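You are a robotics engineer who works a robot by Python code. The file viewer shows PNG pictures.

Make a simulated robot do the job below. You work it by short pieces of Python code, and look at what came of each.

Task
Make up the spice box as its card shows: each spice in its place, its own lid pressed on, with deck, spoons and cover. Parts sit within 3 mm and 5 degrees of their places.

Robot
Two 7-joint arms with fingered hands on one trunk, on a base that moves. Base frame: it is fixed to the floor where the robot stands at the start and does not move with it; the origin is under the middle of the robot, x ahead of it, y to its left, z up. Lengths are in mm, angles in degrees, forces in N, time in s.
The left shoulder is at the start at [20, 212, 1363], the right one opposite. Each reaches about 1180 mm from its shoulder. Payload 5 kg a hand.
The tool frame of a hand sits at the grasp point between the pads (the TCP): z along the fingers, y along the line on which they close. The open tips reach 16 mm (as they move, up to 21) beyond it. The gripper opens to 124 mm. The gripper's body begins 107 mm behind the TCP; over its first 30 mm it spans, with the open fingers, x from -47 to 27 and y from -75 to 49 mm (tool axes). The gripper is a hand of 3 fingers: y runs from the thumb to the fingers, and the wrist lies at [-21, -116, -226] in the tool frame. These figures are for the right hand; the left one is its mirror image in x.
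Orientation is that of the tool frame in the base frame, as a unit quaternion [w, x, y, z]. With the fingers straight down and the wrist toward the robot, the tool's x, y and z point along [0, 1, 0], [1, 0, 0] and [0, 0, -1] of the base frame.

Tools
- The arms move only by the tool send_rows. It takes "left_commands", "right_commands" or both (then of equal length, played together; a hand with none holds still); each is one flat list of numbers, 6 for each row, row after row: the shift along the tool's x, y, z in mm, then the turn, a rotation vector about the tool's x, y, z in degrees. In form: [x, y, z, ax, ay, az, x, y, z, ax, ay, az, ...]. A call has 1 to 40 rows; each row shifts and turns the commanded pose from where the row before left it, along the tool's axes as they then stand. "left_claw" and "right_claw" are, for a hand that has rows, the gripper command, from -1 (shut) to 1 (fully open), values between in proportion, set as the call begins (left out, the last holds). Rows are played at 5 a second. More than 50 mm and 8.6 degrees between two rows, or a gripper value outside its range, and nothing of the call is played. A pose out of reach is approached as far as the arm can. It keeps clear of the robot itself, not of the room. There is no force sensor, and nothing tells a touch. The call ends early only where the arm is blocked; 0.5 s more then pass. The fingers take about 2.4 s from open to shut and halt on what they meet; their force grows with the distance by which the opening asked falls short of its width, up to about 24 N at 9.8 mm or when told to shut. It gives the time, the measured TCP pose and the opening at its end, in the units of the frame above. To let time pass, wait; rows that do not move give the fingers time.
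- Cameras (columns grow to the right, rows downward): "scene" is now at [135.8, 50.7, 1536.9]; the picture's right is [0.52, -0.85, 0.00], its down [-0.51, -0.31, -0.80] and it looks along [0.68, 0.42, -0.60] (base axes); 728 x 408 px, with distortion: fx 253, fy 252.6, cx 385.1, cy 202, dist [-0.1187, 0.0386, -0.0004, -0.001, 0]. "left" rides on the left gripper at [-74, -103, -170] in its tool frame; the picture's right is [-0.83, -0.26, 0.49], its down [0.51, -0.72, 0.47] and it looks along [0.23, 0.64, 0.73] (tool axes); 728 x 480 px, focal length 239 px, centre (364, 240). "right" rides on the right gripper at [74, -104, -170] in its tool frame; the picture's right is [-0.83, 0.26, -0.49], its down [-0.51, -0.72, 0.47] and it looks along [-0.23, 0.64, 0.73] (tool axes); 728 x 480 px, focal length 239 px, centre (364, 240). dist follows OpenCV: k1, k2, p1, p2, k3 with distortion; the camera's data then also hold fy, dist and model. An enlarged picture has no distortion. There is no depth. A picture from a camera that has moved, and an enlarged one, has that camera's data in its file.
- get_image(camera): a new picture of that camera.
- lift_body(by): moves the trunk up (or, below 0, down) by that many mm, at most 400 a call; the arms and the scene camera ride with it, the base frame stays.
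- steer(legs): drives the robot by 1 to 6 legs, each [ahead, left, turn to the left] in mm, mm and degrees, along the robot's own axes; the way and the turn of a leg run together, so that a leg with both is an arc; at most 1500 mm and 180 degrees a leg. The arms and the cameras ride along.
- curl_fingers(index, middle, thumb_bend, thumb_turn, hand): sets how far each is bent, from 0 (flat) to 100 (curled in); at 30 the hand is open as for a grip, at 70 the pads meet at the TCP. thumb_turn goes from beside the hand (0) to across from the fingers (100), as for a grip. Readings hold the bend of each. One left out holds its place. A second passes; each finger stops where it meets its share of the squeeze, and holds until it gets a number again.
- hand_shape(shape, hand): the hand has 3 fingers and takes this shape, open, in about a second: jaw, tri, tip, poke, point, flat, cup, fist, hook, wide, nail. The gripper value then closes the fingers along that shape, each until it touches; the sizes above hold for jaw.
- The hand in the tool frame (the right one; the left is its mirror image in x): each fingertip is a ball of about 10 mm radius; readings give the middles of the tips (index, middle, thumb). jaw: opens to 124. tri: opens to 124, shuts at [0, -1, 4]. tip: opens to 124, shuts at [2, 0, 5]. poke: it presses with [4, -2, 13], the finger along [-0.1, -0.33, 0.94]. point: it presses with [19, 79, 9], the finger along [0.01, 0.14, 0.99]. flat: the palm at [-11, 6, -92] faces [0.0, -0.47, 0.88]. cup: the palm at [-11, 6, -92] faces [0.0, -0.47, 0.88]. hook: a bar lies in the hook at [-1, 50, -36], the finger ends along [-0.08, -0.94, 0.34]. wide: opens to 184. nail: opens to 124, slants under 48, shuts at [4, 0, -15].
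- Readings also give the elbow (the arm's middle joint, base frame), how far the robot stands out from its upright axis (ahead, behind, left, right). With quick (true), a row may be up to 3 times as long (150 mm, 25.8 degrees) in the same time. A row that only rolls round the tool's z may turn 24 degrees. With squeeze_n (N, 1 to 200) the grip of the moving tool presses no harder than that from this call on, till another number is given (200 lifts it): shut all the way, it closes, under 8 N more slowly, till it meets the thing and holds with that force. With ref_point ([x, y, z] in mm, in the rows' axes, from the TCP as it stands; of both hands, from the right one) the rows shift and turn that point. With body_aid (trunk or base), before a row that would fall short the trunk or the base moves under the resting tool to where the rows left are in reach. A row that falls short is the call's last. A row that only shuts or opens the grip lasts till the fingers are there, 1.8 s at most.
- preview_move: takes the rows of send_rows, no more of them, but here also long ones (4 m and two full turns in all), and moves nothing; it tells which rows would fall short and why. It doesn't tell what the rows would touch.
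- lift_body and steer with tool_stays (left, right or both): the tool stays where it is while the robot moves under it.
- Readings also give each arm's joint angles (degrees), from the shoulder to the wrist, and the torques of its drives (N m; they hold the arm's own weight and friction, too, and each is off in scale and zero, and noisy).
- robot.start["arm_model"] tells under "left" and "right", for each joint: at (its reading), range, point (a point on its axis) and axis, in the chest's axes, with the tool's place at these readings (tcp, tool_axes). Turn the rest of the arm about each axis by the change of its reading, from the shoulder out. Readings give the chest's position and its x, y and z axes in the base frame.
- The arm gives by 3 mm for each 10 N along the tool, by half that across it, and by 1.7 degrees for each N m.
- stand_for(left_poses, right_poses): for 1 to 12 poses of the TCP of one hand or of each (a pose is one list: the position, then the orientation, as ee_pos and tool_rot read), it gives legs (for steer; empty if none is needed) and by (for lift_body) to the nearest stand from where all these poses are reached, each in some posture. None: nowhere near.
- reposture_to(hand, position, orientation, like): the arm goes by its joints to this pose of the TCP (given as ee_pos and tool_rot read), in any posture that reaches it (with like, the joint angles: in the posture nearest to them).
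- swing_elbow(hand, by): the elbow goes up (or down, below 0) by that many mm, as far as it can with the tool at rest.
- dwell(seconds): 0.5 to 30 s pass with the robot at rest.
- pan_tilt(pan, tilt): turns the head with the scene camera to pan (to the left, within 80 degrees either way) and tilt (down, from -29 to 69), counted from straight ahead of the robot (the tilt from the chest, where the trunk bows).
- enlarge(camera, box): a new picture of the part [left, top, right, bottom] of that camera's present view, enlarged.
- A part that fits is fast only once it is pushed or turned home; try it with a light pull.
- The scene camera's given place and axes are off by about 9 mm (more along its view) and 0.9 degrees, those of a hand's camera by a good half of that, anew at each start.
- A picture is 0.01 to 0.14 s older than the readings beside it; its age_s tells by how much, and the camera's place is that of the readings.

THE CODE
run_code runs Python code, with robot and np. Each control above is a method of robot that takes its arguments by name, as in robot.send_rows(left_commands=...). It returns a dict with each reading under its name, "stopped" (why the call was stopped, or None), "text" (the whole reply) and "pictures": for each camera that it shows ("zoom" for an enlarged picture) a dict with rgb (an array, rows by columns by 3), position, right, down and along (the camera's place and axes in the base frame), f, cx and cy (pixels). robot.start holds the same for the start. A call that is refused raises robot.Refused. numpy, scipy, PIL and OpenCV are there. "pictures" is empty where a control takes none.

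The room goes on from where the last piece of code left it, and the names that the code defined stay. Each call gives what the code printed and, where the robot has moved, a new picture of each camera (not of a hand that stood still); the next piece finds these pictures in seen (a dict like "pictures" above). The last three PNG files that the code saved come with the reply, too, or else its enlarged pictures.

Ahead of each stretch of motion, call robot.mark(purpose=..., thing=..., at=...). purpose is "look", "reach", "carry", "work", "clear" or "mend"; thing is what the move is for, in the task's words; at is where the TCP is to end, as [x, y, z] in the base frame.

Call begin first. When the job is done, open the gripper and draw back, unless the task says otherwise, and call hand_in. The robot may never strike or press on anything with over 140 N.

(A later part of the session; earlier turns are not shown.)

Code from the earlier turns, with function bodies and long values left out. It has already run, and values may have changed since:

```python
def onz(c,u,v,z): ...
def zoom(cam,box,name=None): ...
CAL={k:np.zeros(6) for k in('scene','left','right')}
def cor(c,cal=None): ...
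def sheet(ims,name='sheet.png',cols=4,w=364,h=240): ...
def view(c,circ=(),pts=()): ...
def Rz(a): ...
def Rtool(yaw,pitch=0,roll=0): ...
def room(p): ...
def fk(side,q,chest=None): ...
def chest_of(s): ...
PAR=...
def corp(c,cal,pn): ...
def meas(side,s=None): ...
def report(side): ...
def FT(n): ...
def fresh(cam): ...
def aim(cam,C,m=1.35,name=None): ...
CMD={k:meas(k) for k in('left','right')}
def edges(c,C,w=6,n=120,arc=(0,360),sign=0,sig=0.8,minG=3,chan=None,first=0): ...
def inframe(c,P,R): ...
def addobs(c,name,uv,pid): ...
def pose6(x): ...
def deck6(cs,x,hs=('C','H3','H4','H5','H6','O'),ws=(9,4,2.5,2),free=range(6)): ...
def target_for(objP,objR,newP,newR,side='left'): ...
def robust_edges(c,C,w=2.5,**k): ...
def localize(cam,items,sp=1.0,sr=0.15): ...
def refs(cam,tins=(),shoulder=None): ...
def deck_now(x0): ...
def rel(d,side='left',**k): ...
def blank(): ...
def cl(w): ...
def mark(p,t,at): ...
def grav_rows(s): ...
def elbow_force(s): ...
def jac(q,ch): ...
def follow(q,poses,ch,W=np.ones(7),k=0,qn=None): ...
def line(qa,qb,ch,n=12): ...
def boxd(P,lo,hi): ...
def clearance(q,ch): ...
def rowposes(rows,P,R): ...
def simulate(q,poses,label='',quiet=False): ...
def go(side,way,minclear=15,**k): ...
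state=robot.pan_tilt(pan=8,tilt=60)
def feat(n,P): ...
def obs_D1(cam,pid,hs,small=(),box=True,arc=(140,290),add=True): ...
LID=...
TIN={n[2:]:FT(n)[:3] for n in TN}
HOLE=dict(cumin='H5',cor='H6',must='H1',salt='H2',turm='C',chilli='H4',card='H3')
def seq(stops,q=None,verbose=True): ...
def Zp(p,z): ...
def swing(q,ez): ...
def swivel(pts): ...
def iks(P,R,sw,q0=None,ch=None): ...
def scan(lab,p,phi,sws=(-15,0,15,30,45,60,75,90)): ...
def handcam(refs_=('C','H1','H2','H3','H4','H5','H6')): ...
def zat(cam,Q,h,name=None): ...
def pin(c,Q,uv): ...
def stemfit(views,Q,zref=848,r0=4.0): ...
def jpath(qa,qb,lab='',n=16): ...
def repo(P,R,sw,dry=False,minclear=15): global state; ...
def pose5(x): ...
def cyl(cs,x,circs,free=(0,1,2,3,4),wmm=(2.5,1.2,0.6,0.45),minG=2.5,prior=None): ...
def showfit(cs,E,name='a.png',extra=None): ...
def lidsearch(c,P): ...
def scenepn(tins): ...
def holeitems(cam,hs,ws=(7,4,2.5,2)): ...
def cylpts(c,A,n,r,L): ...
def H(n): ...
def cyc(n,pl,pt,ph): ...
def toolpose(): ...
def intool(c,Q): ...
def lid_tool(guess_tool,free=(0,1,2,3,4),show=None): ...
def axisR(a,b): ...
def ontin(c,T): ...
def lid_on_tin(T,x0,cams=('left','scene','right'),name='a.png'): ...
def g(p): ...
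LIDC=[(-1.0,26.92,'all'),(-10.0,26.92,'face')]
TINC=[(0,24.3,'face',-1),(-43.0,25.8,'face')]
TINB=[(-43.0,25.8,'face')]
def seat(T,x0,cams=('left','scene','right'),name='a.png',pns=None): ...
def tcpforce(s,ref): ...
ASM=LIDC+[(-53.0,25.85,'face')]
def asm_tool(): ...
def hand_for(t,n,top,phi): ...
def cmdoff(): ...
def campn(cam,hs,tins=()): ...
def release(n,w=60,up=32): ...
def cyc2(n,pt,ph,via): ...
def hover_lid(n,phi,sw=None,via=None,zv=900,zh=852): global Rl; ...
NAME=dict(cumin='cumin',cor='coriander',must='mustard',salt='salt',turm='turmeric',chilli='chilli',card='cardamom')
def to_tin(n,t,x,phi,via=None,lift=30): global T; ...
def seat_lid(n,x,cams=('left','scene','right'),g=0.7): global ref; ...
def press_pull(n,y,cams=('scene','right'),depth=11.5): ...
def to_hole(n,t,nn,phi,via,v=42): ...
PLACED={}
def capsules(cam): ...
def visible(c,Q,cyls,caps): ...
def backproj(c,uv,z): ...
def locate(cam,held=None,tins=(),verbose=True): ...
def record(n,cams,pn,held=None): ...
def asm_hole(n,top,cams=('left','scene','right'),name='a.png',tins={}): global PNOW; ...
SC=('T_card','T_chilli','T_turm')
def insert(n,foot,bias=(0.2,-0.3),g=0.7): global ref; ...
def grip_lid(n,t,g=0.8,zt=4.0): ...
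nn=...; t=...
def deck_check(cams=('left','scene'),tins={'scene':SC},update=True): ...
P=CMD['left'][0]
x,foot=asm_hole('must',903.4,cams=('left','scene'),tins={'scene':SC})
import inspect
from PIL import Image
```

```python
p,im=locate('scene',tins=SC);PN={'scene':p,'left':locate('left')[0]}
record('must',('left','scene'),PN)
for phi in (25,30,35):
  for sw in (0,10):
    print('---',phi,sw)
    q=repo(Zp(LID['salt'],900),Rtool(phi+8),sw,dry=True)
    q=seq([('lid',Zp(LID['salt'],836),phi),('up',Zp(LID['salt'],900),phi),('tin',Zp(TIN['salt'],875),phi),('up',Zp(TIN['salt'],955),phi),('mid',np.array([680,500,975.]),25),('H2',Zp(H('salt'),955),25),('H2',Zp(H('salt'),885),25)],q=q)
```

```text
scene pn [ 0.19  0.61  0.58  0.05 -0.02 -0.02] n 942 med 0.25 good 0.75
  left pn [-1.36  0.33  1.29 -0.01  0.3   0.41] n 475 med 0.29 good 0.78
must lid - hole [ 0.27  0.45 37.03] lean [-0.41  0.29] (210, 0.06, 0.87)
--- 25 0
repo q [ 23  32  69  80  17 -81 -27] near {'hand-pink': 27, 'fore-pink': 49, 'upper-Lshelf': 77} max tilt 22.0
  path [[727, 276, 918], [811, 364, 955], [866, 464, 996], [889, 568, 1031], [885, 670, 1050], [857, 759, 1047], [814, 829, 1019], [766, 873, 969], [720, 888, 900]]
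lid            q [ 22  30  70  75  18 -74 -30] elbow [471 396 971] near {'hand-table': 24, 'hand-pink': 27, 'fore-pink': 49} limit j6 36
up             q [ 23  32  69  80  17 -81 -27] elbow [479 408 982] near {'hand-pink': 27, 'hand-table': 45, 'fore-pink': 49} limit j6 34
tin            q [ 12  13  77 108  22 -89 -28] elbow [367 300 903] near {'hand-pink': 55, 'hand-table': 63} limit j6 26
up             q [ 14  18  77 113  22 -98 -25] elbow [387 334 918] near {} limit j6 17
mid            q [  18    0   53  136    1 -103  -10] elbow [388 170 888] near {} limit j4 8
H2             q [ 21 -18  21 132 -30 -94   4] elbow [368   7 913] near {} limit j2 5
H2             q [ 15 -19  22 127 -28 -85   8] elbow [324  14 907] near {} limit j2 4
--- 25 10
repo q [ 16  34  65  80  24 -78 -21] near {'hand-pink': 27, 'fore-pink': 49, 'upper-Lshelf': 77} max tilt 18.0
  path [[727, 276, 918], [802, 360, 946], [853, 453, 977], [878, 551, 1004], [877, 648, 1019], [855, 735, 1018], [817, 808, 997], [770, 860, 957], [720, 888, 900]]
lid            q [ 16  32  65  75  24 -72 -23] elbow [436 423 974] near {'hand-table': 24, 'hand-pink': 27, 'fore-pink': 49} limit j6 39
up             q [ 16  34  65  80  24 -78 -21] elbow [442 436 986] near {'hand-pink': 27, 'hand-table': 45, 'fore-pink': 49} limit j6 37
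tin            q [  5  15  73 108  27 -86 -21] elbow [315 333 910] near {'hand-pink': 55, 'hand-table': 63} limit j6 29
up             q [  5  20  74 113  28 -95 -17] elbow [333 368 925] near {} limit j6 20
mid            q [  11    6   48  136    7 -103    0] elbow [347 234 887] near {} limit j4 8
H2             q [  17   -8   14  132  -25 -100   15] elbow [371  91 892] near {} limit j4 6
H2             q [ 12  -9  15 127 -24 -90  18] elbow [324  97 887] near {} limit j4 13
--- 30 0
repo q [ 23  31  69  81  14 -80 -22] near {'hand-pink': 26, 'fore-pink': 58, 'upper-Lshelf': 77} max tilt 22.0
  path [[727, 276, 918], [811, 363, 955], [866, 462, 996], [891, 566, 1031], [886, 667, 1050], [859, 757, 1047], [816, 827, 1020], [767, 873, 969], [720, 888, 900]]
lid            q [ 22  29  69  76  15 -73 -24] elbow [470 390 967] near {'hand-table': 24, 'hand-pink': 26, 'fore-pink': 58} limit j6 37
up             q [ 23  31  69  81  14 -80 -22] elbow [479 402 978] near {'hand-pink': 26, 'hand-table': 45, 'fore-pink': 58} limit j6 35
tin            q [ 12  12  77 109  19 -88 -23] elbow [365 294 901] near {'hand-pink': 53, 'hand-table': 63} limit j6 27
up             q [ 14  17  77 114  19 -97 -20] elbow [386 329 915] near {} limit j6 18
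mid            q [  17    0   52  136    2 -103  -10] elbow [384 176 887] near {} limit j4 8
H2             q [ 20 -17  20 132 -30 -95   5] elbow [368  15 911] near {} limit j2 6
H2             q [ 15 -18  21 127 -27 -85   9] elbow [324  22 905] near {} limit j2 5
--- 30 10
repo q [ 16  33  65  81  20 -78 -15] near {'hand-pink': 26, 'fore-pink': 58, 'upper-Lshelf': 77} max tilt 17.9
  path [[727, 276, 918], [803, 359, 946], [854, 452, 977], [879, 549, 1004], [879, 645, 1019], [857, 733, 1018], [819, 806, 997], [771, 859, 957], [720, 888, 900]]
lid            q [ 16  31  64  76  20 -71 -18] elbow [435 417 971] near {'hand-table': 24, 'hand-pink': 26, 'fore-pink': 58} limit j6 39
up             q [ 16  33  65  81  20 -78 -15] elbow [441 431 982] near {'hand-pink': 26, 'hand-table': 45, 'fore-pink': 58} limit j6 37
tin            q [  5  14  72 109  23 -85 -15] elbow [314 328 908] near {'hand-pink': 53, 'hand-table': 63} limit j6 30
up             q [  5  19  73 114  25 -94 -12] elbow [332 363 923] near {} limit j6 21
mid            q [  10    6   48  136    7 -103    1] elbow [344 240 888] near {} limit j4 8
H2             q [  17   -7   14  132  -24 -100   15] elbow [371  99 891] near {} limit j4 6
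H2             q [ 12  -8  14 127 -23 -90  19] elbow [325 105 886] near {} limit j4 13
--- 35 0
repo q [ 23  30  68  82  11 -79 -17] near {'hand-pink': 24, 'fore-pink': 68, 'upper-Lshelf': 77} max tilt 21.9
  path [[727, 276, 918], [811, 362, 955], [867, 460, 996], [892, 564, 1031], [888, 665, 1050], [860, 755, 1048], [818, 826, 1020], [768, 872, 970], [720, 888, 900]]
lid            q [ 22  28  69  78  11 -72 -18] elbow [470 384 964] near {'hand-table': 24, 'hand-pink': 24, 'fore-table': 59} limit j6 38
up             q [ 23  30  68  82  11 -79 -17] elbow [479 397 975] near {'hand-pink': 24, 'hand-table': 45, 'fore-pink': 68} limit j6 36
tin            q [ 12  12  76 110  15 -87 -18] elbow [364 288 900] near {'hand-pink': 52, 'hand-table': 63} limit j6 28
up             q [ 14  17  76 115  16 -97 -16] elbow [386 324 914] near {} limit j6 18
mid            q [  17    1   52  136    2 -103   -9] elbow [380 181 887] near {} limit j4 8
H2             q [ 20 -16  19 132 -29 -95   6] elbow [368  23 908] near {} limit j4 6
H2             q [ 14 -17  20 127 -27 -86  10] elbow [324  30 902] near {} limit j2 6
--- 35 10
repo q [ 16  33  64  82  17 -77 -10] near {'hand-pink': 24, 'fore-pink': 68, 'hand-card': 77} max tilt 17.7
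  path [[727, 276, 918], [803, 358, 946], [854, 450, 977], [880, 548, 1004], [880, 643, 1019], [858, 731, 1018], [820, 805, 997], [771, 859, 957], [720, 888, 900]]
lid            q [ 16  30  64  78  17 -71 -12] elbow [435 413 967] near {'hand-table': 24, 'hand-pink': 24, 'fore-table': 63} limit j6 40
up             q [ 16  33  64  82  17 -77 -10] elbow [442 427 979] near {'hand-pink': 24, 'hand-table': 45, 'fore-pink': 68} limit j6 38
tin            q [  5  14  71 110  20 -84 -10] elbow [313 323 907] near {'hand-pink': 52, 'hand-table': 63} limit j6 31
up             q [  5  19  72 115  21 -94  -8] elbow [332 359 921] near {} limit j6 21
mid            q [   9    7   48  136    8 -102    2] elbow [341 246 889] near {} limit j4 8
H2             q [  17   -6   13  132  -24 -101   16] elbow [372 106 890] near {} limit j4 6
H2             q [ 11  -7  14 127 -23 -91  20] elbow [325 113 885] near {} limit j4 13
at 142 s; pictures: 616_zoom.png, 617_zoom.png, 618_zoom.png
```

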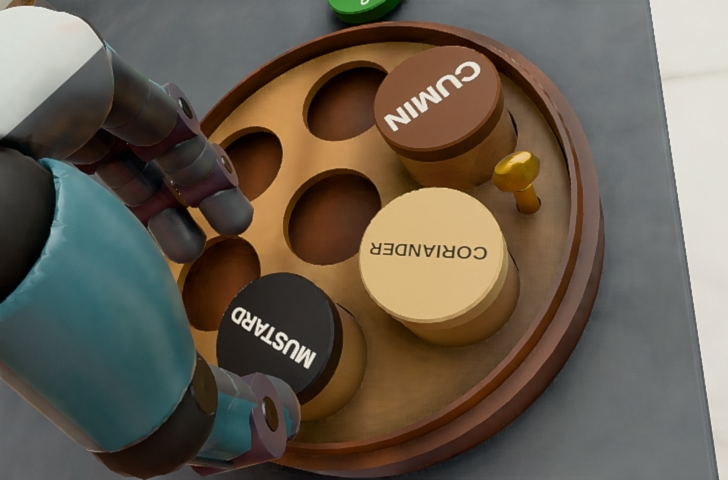

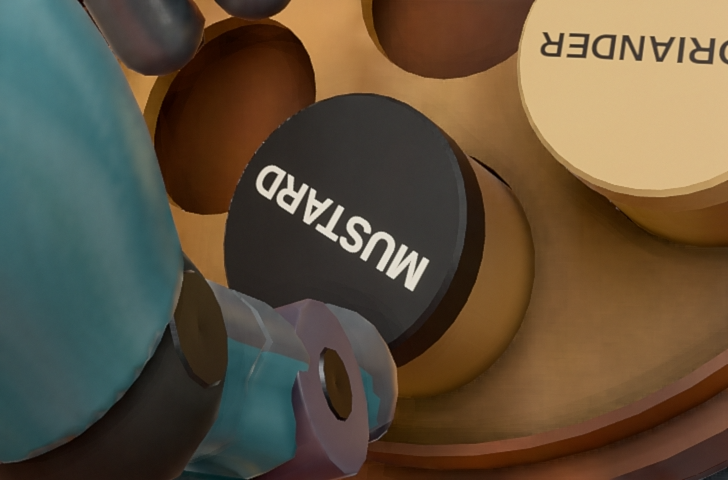

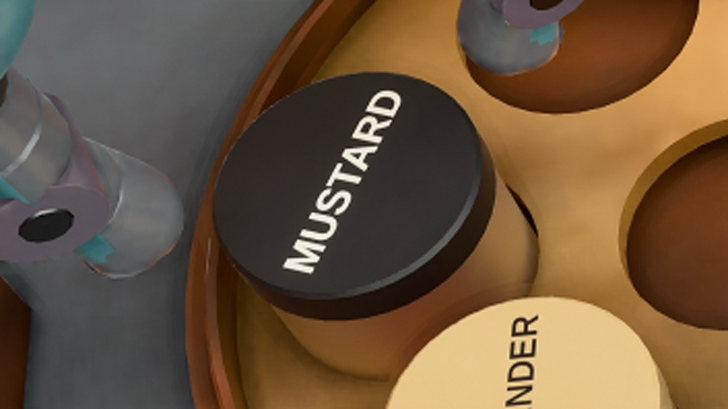

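```python
_clear0=clearance
def clearance(q,ch):
    out,m=_clear0(q,ch);P,R,pts=fk('left',q,ch)
    Q=(P+np.array([[-8,44,5],[16,44,5],[-9,62,-25],[17,62,-25],[-10,55,-60],[18,55,-60],[0,-44,4],[0,-58,-35]])@R.T)@Rz(8);r=np.array([11,11,13,13,14,14,12,18])
    cardn=np.array([-264,0,158.])/np.hypot(264,158);a=(Q-[905,0,816])@np.array([158,0,264.])/np.hypot(264,158)
    d={'pink':850-Q[:,1],'back':1162-Q[:,0],'card':np.sqrt(((Q-[905,0,816])@cardn)**2+np.maximum(np.maximum(345-Q[:,1],Q[:,1]-810),0)**2+np.maximum(a-310,0)**2)}
    for o,v in d.items(): out['fing-'+o]=(v-r).min()
    return out,m
c=cor(fresh('scene'))
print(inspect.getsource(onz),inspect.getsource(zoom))
z=zoom('scene',[170,250,270,360],'a.png')
for phi,sw in((20,10),(22,15),(25,10),(25,18)):
    print('---',phi,sw)
    q=repo(Zp(LID['salt'],900)-Rtool(phi+8)@[3.6,1,0],Rtool(phi+8),sw,dry=True)
    q=seq([('lid',Zp(LID['salt'],836)-Rtool(phi+8)@[3.6,1,0],phi),('up',Zp(LID['salt'],900),phi),('tin',Zp(TIN['salt'],875),phi),('up',Zp(TIN['salt'],955),phi),('mid',np.array([720,500,960.]),25),('H2',Zp(H('salt'),955),25),('H2',Zp(H('salt'),885),25)],q=q)
```

```text
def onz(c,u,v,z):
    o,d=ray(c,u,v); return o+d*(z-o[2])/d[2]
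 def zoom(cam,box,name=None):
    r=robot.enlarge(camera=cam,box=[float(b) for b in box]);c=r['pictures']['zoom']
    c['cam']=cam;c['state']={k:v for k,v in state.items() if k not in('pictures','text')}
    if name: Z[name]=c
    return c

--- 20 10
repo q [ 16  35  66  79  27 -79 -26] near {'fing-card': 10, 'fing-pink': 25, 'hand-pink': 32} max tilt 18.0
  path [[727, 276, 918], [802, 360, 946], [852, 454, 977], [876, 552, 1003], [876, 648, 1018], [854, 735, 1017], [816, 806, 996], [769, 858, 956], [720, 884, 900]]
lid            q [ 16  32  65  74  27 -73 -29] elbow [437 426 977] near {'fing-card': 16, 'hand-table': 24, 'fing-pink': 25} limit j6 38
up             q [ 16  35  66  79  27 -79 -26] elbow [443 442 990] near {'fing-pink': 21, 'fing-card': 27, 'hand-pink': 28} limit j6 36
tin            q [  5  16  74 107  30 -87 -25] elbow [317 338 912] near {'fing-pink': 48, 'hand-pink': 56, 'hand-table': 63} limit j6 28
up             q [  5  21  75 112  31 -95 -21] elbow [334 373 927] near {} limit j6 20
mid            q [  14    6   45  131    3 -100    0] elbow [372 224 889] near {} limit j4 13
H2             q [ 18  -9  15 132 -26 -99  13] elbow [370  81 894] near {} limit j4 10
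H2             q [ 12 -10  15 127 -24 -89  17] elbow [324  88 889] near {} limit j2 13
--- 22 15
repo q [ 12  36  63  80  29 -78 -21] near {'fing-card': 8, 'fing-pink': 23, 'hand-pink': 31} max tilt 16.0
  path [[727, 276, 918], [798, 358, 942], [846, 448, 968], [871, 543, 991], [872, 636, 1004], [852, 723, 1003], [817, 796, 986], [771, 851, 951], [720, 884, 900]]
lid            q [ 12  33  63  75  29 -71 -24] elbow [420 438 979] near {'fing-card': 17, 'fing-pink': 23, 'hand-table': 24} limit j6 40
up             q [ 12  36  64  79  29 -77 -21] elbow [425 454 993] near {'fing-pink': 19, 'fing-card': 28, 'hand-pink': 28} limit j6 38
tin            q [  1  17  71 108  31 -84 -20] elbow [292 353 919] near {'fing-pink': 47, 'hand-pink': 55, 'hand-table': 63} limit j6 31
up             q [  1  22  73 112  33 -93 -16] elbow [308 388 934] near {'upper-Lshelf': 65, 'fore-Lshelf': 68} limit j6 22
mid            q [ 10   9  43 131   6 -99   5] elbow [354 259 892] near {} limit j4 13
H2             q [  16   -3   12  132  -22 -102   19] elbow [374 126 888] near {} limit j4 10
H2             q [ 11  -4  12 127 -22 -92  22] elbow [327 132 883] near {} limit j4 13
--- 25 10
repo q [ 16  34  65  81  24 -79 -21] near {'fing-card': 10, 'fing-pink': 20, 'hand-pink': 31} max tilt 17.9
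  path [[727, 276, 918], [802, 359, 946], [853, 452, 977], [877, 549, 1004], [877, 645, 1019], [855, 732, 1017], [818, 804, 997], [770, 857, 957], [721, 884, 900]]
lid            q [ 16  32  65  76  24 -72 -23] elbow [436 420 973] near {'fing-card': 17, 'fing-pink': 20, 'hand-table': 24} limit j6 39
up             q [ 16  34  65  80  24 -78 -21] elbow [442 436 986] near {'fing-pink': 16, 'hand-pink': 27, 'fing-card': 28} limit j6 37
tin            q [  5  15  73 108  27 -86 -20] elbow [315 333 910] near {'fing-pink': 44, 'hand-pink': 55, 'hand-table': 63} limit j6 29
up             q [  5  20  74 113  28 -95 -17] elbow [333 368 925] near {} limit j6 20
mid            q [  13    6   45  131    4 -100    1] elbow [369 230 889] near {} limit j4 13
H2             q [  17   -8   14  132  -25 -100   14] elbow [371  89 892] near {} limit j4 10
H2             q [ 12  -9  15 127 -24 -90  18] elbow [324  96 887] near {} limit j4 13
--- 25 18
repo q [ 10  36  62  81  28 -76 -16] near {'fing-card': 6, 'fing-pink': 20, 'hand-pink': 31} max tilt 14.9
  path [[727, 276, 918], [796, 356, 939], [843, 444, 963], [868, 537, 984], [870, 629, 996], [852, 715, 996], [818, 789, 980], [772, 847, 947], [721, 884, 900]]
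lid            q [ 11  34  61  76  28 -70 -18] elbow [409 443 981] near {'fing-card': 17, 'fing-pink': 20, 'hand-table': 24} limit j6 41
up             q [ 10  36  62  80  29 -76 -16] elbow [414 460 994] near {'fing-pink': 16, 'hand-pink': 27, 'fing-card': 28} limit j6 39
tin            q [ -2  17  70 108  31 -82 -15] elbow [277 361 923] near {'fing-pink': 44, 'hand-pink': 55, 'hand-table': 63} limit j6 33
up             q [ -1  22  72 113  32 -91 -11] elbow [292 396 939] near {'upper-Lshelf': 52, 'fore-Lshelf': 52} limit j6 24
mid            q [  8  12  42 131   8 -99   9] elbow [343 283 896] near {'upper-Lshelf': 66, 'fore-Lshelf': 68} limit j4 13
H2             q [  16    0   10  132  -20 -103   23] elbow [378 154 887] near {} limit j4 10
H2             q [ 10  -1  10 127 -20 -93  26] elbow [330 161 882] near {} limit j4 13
at 142 s; pictures: 619_zoom.png
```

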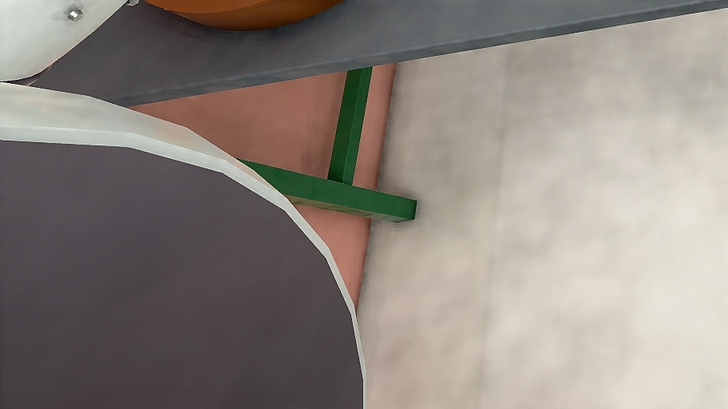

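```python
zc=cor(z)
for uv in((397,62),(380,180),(370,230),(357,312)): print(room(onz(zc,*uv,0)))
print('swivel now',swivel(fk('left',np.array(state['left_joint angles']),chest_of(state))[2]))
phi=22
for Pm,sw in(([660,790,935],10),([650,760,940],10),([660,700,950],10),([680,640,960],10)):
    print('---',Pm,sw)
    q=repo(np.array(Pm,float),Rtool(phi+8),sw,dry=True)
    Pl=Zp(LID['salt'],836)-Rtool(phi+8)@[3.6,1,0]
    q=seq([('hov',Zp(Pl,877),phi),('lid',Pl,phi),('up',Zp(Pl,866),phi),('tin',Zp(TIN['salt'],890),phi),('tin',Zp(TIN['salt'],875),phi),('up',Zp(TIN['salt'],955),phi),('mid',np.array([720,500,960.]),25),('H2',Zp(H('salt'),955),25),('H2',Zp(H('salt'),885),25)],q=q)
```

```text
[917.41 851.13   0.  ]
[715.91 847.99   0.  ]
[639.22 851.28   0.  ]
[521.31 851.06   0.  ]
swivel now 67.74450342232153
--- [660, 790, 935] 10
repo q [ 11  25  69 102  26 -90 -20] near {'fing-card': 53, 'upper-Lshelf': 70, 'fore-Lshelf': 73} max tilt 16.6
  path [[727, 276, 918], [786, 340, 951], [825, 414, 984], [842, 493, 1011], [838, 573, 1027], [814, 648, 1028], [773, 713, 1013], [720, 761, 982], [660, 790, 935]]
hov            q [ 16  33  65  78  25 -77 -25] elbow [441 431 981] near {'fing-pink': 23, 'hand-pink': 31, 'fing-card': 38} limit j6 29
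lid            q [ 16  32  65  75  25 -73 -27] elbow [438 423 975] near {'fing-card': 17, 'fing-pink': 23, 'hand-table': 24} limit j6 40
up             q [ 16  33  65  77  25 -76 -25] elbow [440 429 979] near {'fing-card': 22, 'fing-pink': 23, 'hand-pink': 31} limit j6 39
tin            q [  5  16  74 109  29 -88 -23] elbow [320 341 913] near {'fing-pink': 49, 'hand-pink': 58, 'hand-table': 60} limit j6 27
tin            q [  5  15  74 108  29 -86 -24] elbow [317 335 911] near {'hand-table': 63} limit j6 28
up             q [  5  20  75 112  30 -95 -20] elbow [334 370 926] near {} limit j6 20
mid            q [  14    6   45  131    4 -100    0] elbow [371 225 889] near {} limit j4 13
H2             q [ 18  -9  15 132 -26 -99  13] elbow [370  83 893] near {} limit j4 10
H2             q [ 12 -10  15 127 -24 -90  17] elbow [324  89 888] near {} limit j2 13
--- [650, 760, 940] 10
repo q [ 10  22  69 107  25 -92 -18] near {'fing-card': 63, 'upper-Lshelf': 66, 'fore-Lshelf': 68} max tilt 16.2
  path [[727, 276, 918], [782, 334, 952], [818, 403, 985], [834, 477, 1011], [829, 553, 1027], [805, 624, 1029], [764, 686, 1014], [711, 733, 984], [650, 760, 940]]
hov            q [ 16  33  65  78  25 -77 -25] elbow [440 431 981] near {'fing-pink': 23, 'hand-pink': 31, 'fing-card': 38} limit j6 28
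lid            q [ 16  32  65  75  25 -73 -27] elbow [437 423 975] near {'fing-card': 17, 'fing-pink': 23, 'hand-table': 24} limit j6 40
up             q [ 16  33  65  77  25 -76 -25] elbow [439 429 980] near {'fing-card': 22, 'fing-pink': 23, 'hand-pink': 31} limit j6 39
tin            q [  5  16  74 109  29 -88 -23] elbow [319 342 914] near {'fing-pink': 49, 'hand-pink': 58, 'hand-table': 60} limit j6 27
tin            q [  5  15  73 108  29 -86 -24] elbow [317 336 911] near {'hand-table': 63} limit j6 28
up             q [  5  20  75 112  30 -95 -20] elbow [334 370 926] near {} limit j6 20
mid            q [  14    6   45  131    4 -100    0] elbow [371 225 889] near {} limit j4 13
H2             q [ 18  -9  15 132 -25 -99  14] elbow [370  83 893] near {} limit j4 10
H2             q [ 12 -10  15 127 -24 -90  17] elbow [324  90 888] near {} limit j2 13
--- [660, 700, 950] 10
repo q [ 10  18  65 115  23 -95 -14] near {'upper-Lshelf': 62, 'fore-Lshelf': 64, 'fing-card': 74} max tilt 15.4
  path [[727, 276, 918], [776, 325, 951], [809, 383, 983], [824, 447, 1008], [820, 513, 1023], [800, 577, 1026], [764, 632, 1014], [716, 674, 989], [660, 700, 950]]
hov            q [ 15  34  65  78  26 -77 -24] elbow [437 434 982] near {'fing-pink': 23, 'hand-pink': 31, 'fing-card': 38} limit j6 24
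lid            q [ 15  32  65  75  26 -72 -26] elbow [435 425 975] near {'fing-card': 17, 'fing-pink': 23, 'hand-table': 24} limit j6 40
up             q [ 15  33  65  77  26 -75 -25] elbow [436 431 980] near {'fing-card': 22, 'fing-pink': 23, 'hand-pink': 31} limit j6 40
tin            q [  4  16  73 109  29 -88 -22] elbow [315 344 915] near {'fing-pink': 49, 'hand-pink': 58, 'hand-table': 60} limit j6 27
tin            q [  4  16  73 108  29 -86 -23] elbow [312 339 912] near {'hand-table': 63} limit j6 28
up             q [  5  21  74 112  30 -95 -19] elbow [330 373 927] near {} limit j6 20
mid            q [  13    6   45  131    4 -100    1] elbow [368 231 889] near {} limit j4 13
H2             q [  17   -8   14  132  -25 -100   14] elbow [371  91 892] near {} limit j4 10
H2             q [ 12  -9  15 127 -24 -90  18] elbow [324  97 887] near {} limit j4 13
--- [680, 640, 960] 10
repo q [ 10  16  59 121  20 -97  -8] near {'upper-Lshelf': 61, 'fore-Lshelf': 63, 'fing-card': 82} max tilt 14.4
  path [[727, 276, 918], [770, 316, 949], [800, 364, 978], [815, 418, 1002], [814, 475, 1017], [799, 530, 1021], [769, 579, 1013], [729, 617, 992], [680, 640, 960]]
hov            q [ 14  34  64  78  27 -76 -24] elbow [433 438 983] near {'fing-pink': 23, 'hand-pink': 31, 'fing-card': 38} limit j6 21
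lid            q [ 14  33  64  75  27 -72 -25] elbow [430 429 977] near {'fing-card': 17, 'fing-pink': 23, 'hand-table': 24} limit j6 40
up             q [ 14  33  64  77  27 -75 -24] elbow [432 435 981] near {'fing-card': 22, 'fing-pink': 23, 'hand-pink': 31} limit j6 40
tin            q [  3  17  73 109  30 -87 -21] elbow [308 349 916] near {'fing-pink': 49, 'hand-pink': 58, 'hand-table': 60} limit j6 28
tin            q [  3  16  73 108  30 -85 -22] elbow [306 343 914] near {'hand-table': 63} limit j6 29
up             q [  3  21  74 112  31 -94 -18] elbow [322 378 929] near {} limit j6 21
mid            q [  12    7   44  131    5 -100    2] elbow [363 240 890] near {} limit j4 13
H2             q [  17   -6   13  132  -24 -100   16] elbow [372 102 890] near {} limit j4 10
H2             q [ 11  -7  14 127 -23 -91  19] elbow [325 108 886] near {} limit j4 13
at 142 s; pictures: none, as the robot has not moved
```

```python
phi=22;Rl=Rtool(phi+8);Pl=Zp(LID['salt'],836.3)-Rl@[3.6,1.0,0];mark('reach',NAME['salt']+' lid',Pl)
repo(np.array([668,720,950.]),Rl,10)
q=np.array(state['left_joint angles']);print(q,swivel(fk('left',q,chest_of(state))[2]))
q=seq([('hov',Zp(Pl,877),phi),('lid',Pl,phi),('up',Zp(Pl,866),phi),('tin',Zp(TIN['salt'],890),phi),('tin',Zp(TIN['salt'],875),phi),('up',Zp(TIN['salt'],955),phi),('mid',np.array([720,500,960.]),25),('H2',Zp(H('salt'),955),25),('H2',Zp(H('salt'),885),25)])
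```

```text
repo q [ 10  20  65 112  23 -94 -14] near {'upper-Lshelf': 66, 'fing-card': 68, 'fore-Lshelf': 68} max tilt 15.6
  path [[727, 276, 918], [778, 328, 951], [813, 389, 983], [829, 457, 1009], [827, 526, 1025], [806, 592, 1028], [771, 649, 1016], [724, 693, 990], [668, 720, 950]]
t=144.1 stopped=None left P=[669.1 719.8 949.7] ypr=[29.9   0.17 -0.3 ] meas-cmd=[ 1.1 -0.2 -0.3] w=58.4 elbow(room)=[270. 461. 982.] q=[-10.0, 30.3, 57.9, 111.5, 36.5, -82.2, 5.0]
  tips [[-8.0, 38.0, 4.7], [15.3, 38.8, 4.7], [0.5, -40.1, 3.7]] chest [225.2, 5.6, 1366.0]
  torque [1.76 1.67 0.37 0.68]
[-10.   30.3  57.9 111.5  36.5 -82.2   5. ] 36.12119383828368
hov            q [ -2  42  55  78  41 -67  -9] elbow [ 358  510 1028] near {'upper-Lshelf': -2, 'fore-Lshelf': -2, 'fing-pink': 23} limit j6 36
lid            q [ -1  40  53  75  41 -63 -11] elbow [ 359  500 1018] near {'fing-card': 17, 'fing-pink': 23, 'hand-table': 24} limit j6 49
up             q [ -2  41  54  77  41 -66 -10] elbow [ 358  507 1025] near {'fing-card': 22, 'fing-pink': 23, 'hand-pink': 31} limit j6 49
tin            q [-16  24  64 108  41 -75  -4] elbow [203 440 980] near {'upper-Lshelf': -29, 'fore-Lshelf': -29, 'fing-pink': 49} limit j4 36
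tin            q [-16  23  63 107  40 -73  -5] elbow [202 434 976] near {'upper-Lshelf': -21, 'fore-Lshelf': -21, 'hand-table': 63} limit j4 36
up             q [-17  28  67 112  43 -81  -1] elbow [211 464 996] near {'upper-Lshelf': -41, 'fore-Lshelf': -41} limit j4 32
mid            q [ -3  25  36 131  17 -95  27] elbow [300 404 943] near {'upper-Lshelf': -33, 'fore-Lshelf': -33} limit j4 13
H2             q [  14   18    0  132   -8 -108   42] elbow [407 290 908] near {'upper-Lshelf': 67, 'fore-Lshelf': 69} limit j6 7
H2             q [  8  17   0 127 -10 -98  44] elbow [363 296 903] near {} limit j6 11
at 144 s; pictures: scene, left
```

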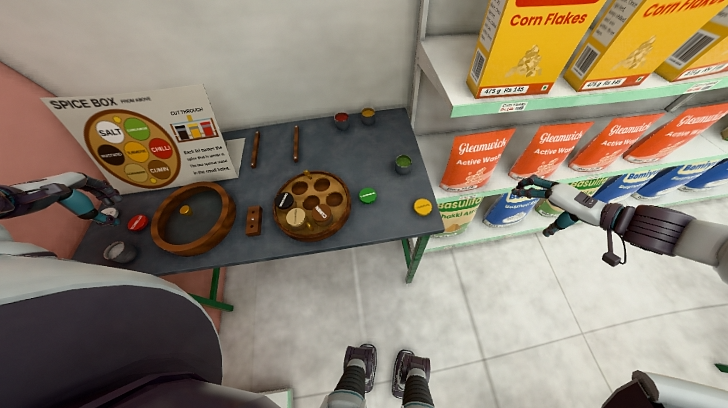

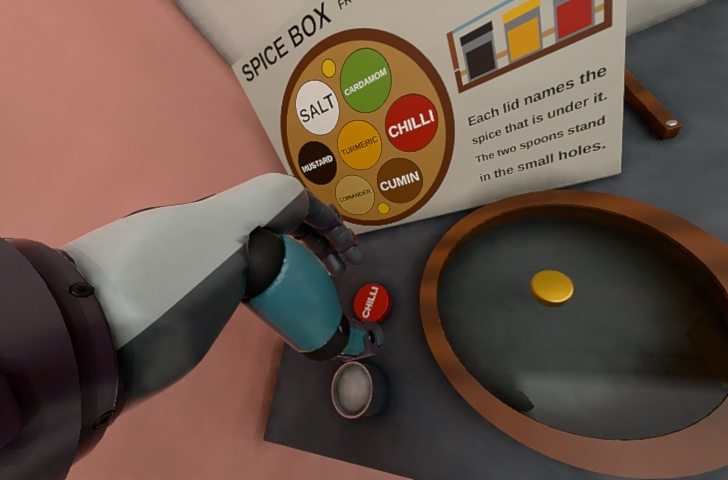

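```python
print(LIDC,TINC,TINB,ASM)
pS,_=locate('scene',tins=SC)
for n,Q,circ in(('chilli lid',LID['chilli'],LIDC),('salt tin',TIN['salt'],TINC),('salt lid',LID['salt'],LIDC)):
    cs=[]
    for cam in('left','scene'):
        if n=='salt lid' and cam=='left': continue
        c=aim(cam,[*(Q-[0,0,8]),27],2.0);c=corp(c,CAL,pS) if cam=='scene' else cor(c);cs.append(c)
        x,E,s=cyl([c],[*Q,0,0],circ,free=(0,1),wmm=(6,4,2.5,1.2,.6,.45));print(n,cam,x,s)
    if len(cs)>1:
        x,E,s=cyl(cs,x,circ,free=(0,1,2),wmm=(4,2.5,1.2,.6,.45));print(n,'both',x,s)
    showfit(cs,E,{'c':'a.png','salt t':'b.png','salt l':'c.png'}[n[:6] if n[0]=='s' else 'c'])
```

```text
[(-1.0, 26.92, 'all'), (-10.0, 26.92, 'face')] [(0, 24.3, 'face', -1), (-43.0, 25.8, 'face')] [(-43.0, 25.8, 'face')] [(-1.0, 26.92, 'all'), (-10.0, 26.92, 'face'), (-53.0, 25.85, 'face')]
  scene pn [-0.08  0.51  0.47  0.05 -0.01 -0.01] n 1038 med 0.27 good 0.77
chilli lid left [689.77 770.04 831.1    0.     0.  ] (150, 0.08, 0.92)
chilli lid scene [690.27 770.78 831.1    0.     0.  ] (172, 0.05, 0.92)
chilli lid both [689.56 769.38 832.36   0.     0.  ] (323, 0.07, 0.99)
salt tin left [586.57 756.3  862.     0.     0.  ] (89, 0.04, 0.94)
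salt tin scene [587.25 756.76 862.     0.     0.  ] (105, 0.03, 1.0)
salt tin both [586.85 755.78 862.91   0.     0.  ] (188, 0.07, 0.95)
salt lid scene [720.16 887.24 831.1    0.     0.  ] (92, 0.06, 0.92)
at 144 s; pictures: a.png, b.png, c.png
```

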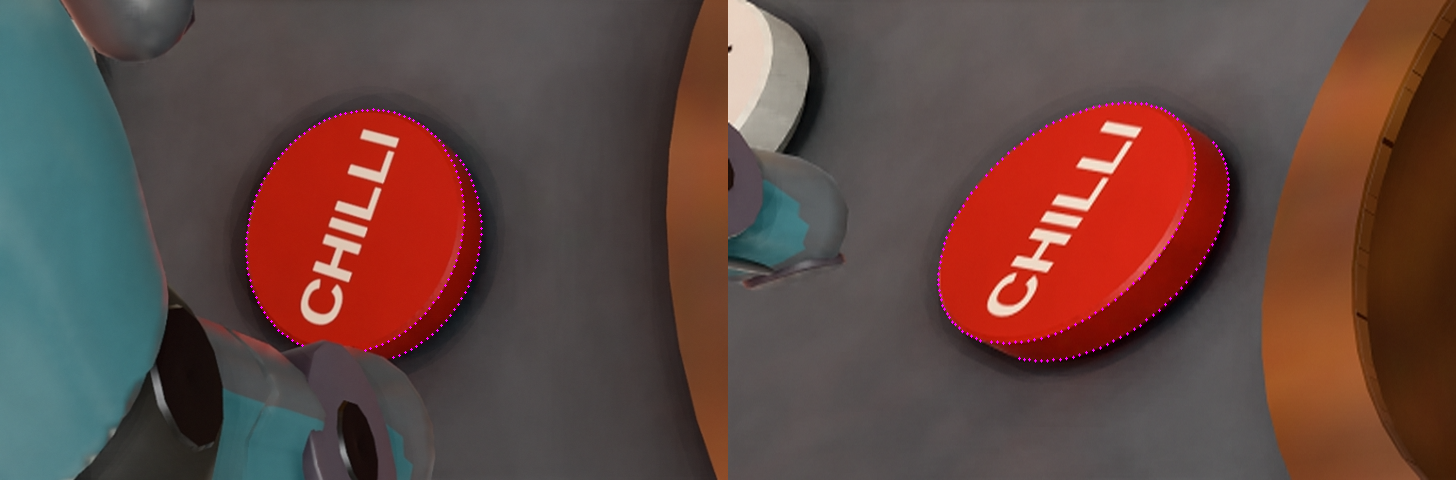

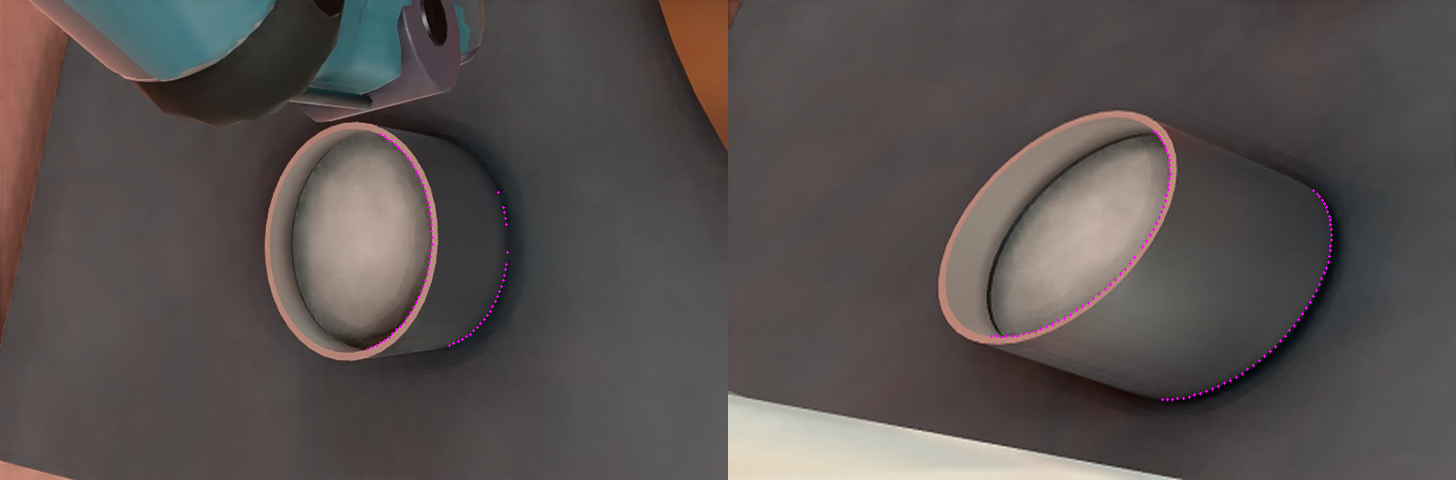

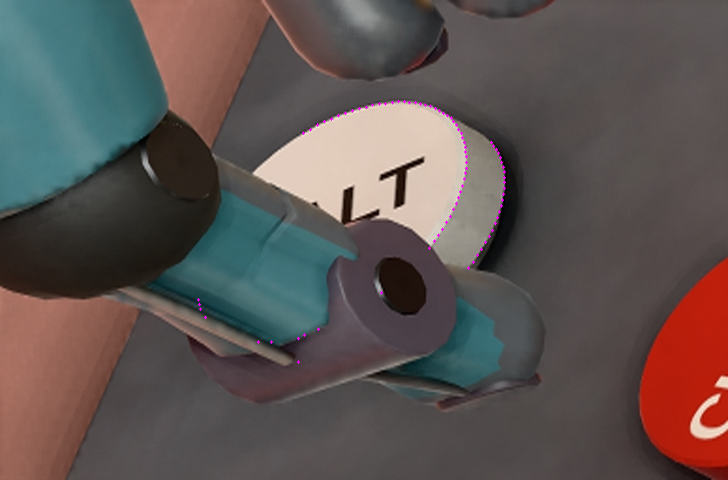

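```python
LID['chilli']=np.array([690.0,770.4,831.1]);TIN['salt']=np.array([586.9,756.5,862.3]);LID['salt']=np.array([719.9,887.0,831.1])
COV={}
COV['L']=cor(aim('left',[700,564,860,120],1.05));COV['S']=corp(aim('scene',[700,564,855,120],1.1),CAL,pS)
COV['Lk']=cor(aim('left',[700,564,895,22],2.0));COV['Sk']=corp(aim('scene',[700,564,895,22],2.0),CAL,pS)
view(COV['L']).resize((1456,960)).save('a.png');view(COV['S']).resize((1456,816)).save('b.png')
sheet([view(COV['Lk']),view(COV['Sk'])],'c.png',cols=2,w=728,h=480)
for k,c in COV.items(): print(k,c['position'],c['rgb'].shape)
```

```text
L [ 615.3   598.07 1123.49] (480, 728, 3)
S [ 350.64   -1.68 1493.6 ] (409, 728, 3)
Lk [ 615.3   598.07 1123.49] (480, 728, 3)
Sk [ 350.64   -1.68 1493.6 ] (409, 728, 3)
at 144 s; pictures: a.png, b.png, c.png
```

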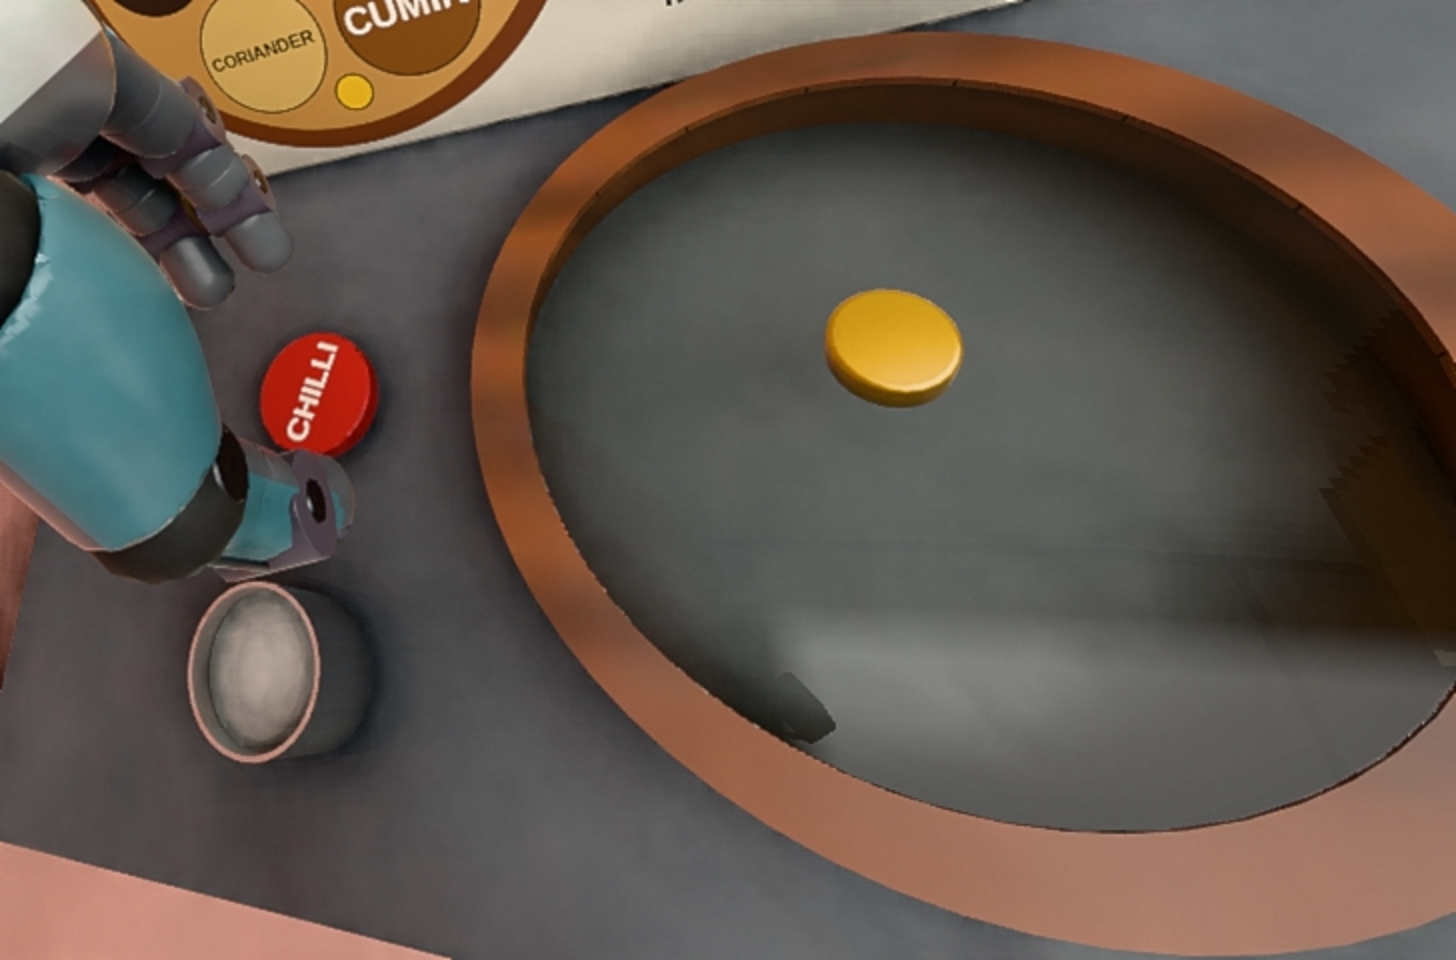

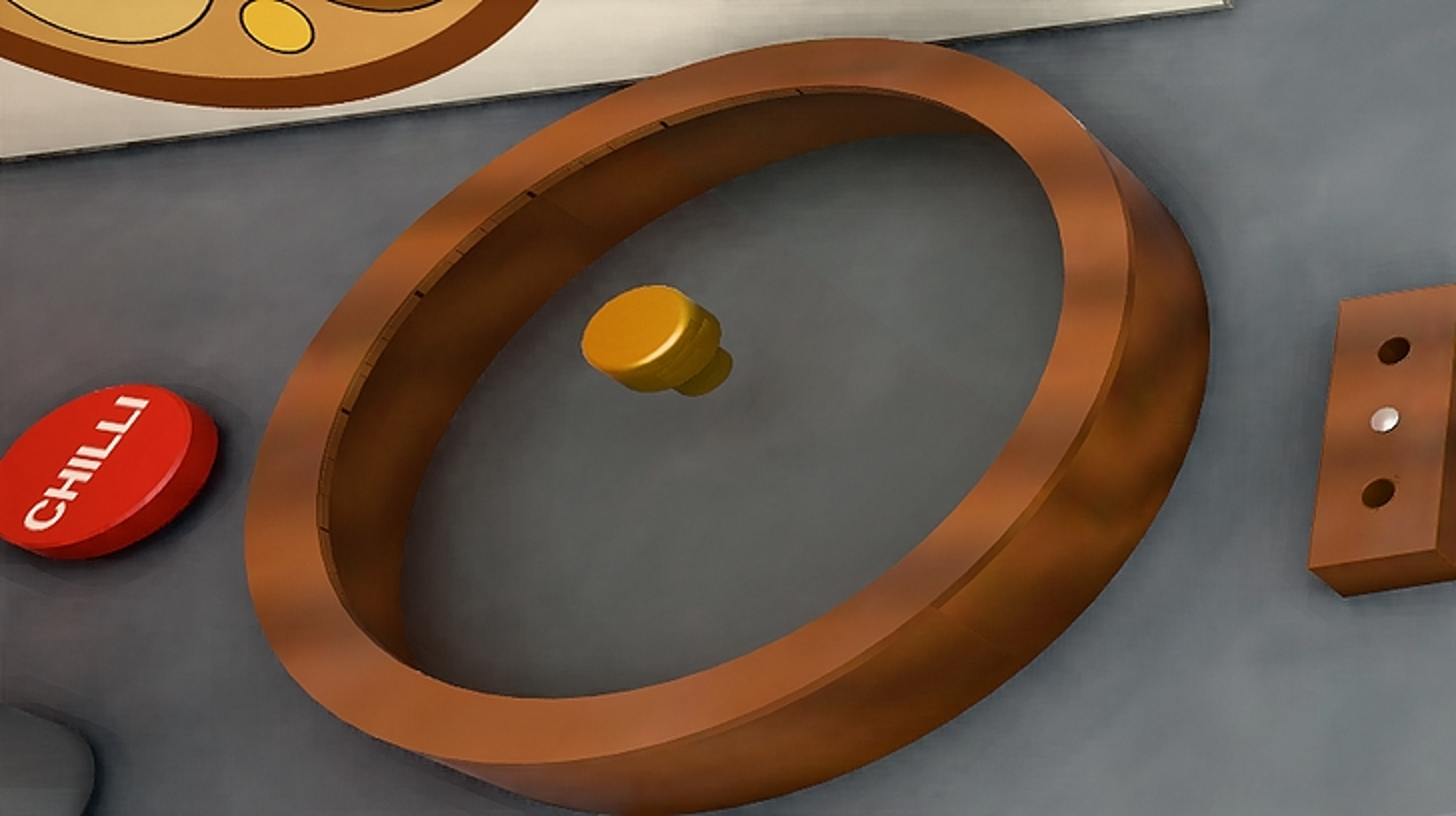

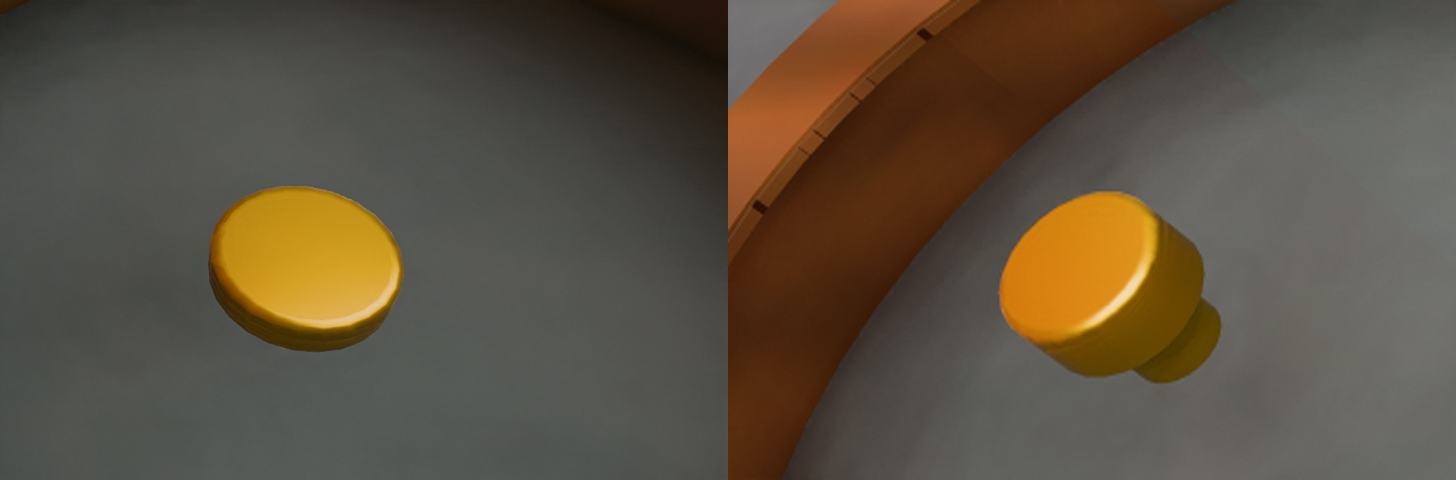

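```python
q0=np.array(state['left_joint angles']);ch=chest_of(state);P,R,pts=fk('left',q0,ch);print(room(pts[3]),state['left_elbow'])
for sw in(36,30,25,20,15,10):
    q,e=iks(P,R,sw,q0);o,m=clearance(q,ch);print(sw,q.round(),room(fk('left',q,ch)[2][3]).round(),round(min(o.values())))
for sw in (12,18):
    q,e=iks(P,R,sw,q0);print(sw)
    seq([('hov',Zp(Pl,877),phi),('lid',Pl,phi),('up',Zp(Pl,866),phi),('tin',Zp(TIN['salt'],890),phi),('tin',Zp(TIN['salt'],875),phi),('up',Zp(TIN['salt'],955),phi),('mid',np.array([720,500,960.]),25),('H2',Zp(H('salt'),955),25),('H2',Zp(H('salt'),885),25)],q=q)
```

```text
[270.3  463.24 984.6 ] [203.3, 493.9, 982.3]
36 [-10.  30.  58. 112.  36. -82.   5.] [271. 463. 984.] -10
30 [ -5.  28.  59. 112.  34. -85.   1.] [291. 438. 965.] 19
25 [ -1.  26.  61. 112.  31. -88.  -3.] [310. 417. 951.] 46
20 [  2.  24.  62. 112.  29. -90.  -7.] [331. 396. 940.] 72
15 [  6.  22.  64. 112.  26. -92. -10.] [352. 375. 931.] 98
10 [ 10.  20.  65. 112.  24. -93. -14.] [375. 355. 924.] 124
12
hov            q [ 14  34  64  78  27 -76 -23] elbow [430 439 985] near {'fing-pink': 23, 'hand-pink': 31, 'fing-card': 38} limit j6 26
lid            q [ 14  33  64  75  27 -72 -25] elbow [428 431 978] near {'fing-card': 17, 'fing-pink': 23, 'hand-table': 24} limit j6 40
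up             q [ 14  34  64  77  27 -75 -24] elbow [429 437 983] near {'fing-card': 22, 'fing-pink': 23, 'hand-pink': 31} limit j6 40
tin            q [  2  17  72 109  30 -87 -21] elbow [304 351 918] near {'fing-pink': 50, 'hand-pink': 58, 'hand-table': 60} limit j6 28
tin            q [  2  16  72 108  30 -85 -21] elbow [302 345 916] near {'hand-table': 63} limit j6 29
up             q [  3  21  74 112  32 -94 -17] elbow [319 379 931] near {} limit j6 21
mid            q [ 11   7  44 131   5 -99   3] elbow [361 244 891] near {} limit j4 13
H2             q [  17   -6   13  132  -24 -100   16] elbow [371 106 891] near {} limit j4 10
H2             q [ 11  -7  14 127 -23 -91  20] elbow [325 113 886] near {} limit j4 14
18
hov            q [ 10  36  62  78  31 -74 -20] elbow [410 456 991] near {'fing-pink': 23, 'hand-pink': 31, 'fing-card': 38} limit j6 28
lid            q [ 10  34  61  75  31 -70 -21] elbow [409 448 984] near {'fing-card': 17, 'fing-pink': 23, 'hand-table': 24} limit j6 42
up             q [ 10  35  62  77  31 -73 -20] elbow [410 454 989] near {'fing-card': 22, 'fing-pink': 23, 'hand-pink': 31} limit j6 42
tin            q [ -2  18  70 109  33 -84 -16] elbow [276 372 928] near {'fing-pink': 50, 'hand-pink': 58, 'hand-table': 60} limit j6 31
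tin            q [ -2  18  70 108  33 -82 -17] elbow [274 366 926] near {'hand-table': 63, 'upper-Lshelf': 64, 'fore-Lshelf': 66} limit j6 32
up             q [ -2  22  72 112  35 -91 -13] elbow [289 400 942] near {'upper-Lshelf': 46, 'fore-Lshelf': 46} limit j6 24
mid            q [  8  12  42 131   8 -99   9] elbow [342 284 897] near {'upper-Lshelf': 61, 'fore-Lshelf': 63} limit j4 13
H2             q [  16    0   10  132  -20 -103   23] elbow [377 155 888] near {} limit j4 10
H2             q [ 10  -1  10 127 -20 -93  26] elbow [330 161 883] near {} limit j4 14
at 144 s; pictures: none, as the robot has not moved
```

```python
state=robot.swing_elbow(hand='left',by=-52);report('left');print(state['text'][:300]);print(elbow_force(state)[0])
q=np.array(state['left_joint angles']);print(swivel(fk('left',q,chest_of(state))[2]))
q=seq([('hov',Zp(Pl,877),phi),('lid',Pl,phi),('up',Zp(Pl,866),phi),('tin',Zp(TIN['salt'],890),phi),('tin',Zp(TIN['salt'],875),phi),('up',Zp(TIN['salt'],955),phi),('mid',np.array([720,500,960.]),25),('H2',Zp(H('salt'),955),25),('H2',Zp(H('salt'),885),25)])
print(CMD['left'][0],meas('left')[0])
```

```text
t=145.3 stopped=None left P=[668.2 719.9 949.7] ypr=[29.9   0.11 -0.2 ] meas-cmd=[ 0.2 -0.1 -0.3] w=58.4 elbow(room)=[345. 381. 933.] q=[4.8, 22.6, 63.0, 111.6, 27.2, -90.8, -9.3]
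  tips [[-8.0, 38.0, 4.7], [15.3, 38.8, 4.7], [0.5, -40.1, 3.7]] chest [224.2, 5.8, 1367.5]
time_s: 145.3
left_ee_pos: [668.2, 719.9, 949.7]
left_tool_rot: [0.002, 0.501, 0.866, 0.0]
left_gripper_width: 58.4
left_shape: jaw
left_bend: [52.0, 51.0, 51.0, 100.0]
left_fingertips: [[-8.0, 38.0, 4.7], [15.3, 38.8, 4.7], [0.5, -40.1, 3.7]]
left_joint angles: [4.8, 22.6, 63.0, 111.6, 27.2, -90.8,
[ 0.1   1.69 -1.11  0.33]
16.713096597907303
hov            q [ 11  35  62  78  30 -74 -20] elbow [414 453 991] near {'fing-pink': 23, 'hand-pink': 32, 'fing-card': 38} limit j6 28
lid            q [ 11  34  62  75  30 -70 -22] elbow [412 444 984] near {'fing-card': 17, 'fing-pink': 23, 'hand-table': 24} limit j6 42
up             q [ 11  35  62  77  30 -73 -21] elbow [413 450 989] near {'fing-card': 22, 'fing-pink': 23, 'hand-pink': 32} limit j6 42
tin            q [ -1  18  70 108  33 -84 -17] elbow [281 367 927] near {'fing-pink': 50, 'hand-pink': 58, 'hand-table': 60} limit j6 31
tin            q [ -1  17  70 107  32 -83 -18] elbow [279 361 925] near {'hand-table': 63, 'upper-Lshelf': 70} limit j6 31
up             q [ -1  22  72 112  34 -91 -14] elbow [294 395 940] near {'upper-Lshelf': 52, 'fore-Lshelf': 52} limit j6 24
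mid            q [  8  10  42 131   7 -99   8] elbow [345 274 897] near {'upper-Lshelf': 68, 'fore-Lshelf': 69} limit j4 13
H2             q [  16   -1   11  132  -21 -102   21] elbow [374 143 889] near {} limit j4 10
H2             q [ 10  -2  11 127 -21 -92  25] elbow [327 149 885] near {} limit j4 14
[668. 720. 950.] [668.2 719.9 949.7]
at 145 s; pictures: scene
```

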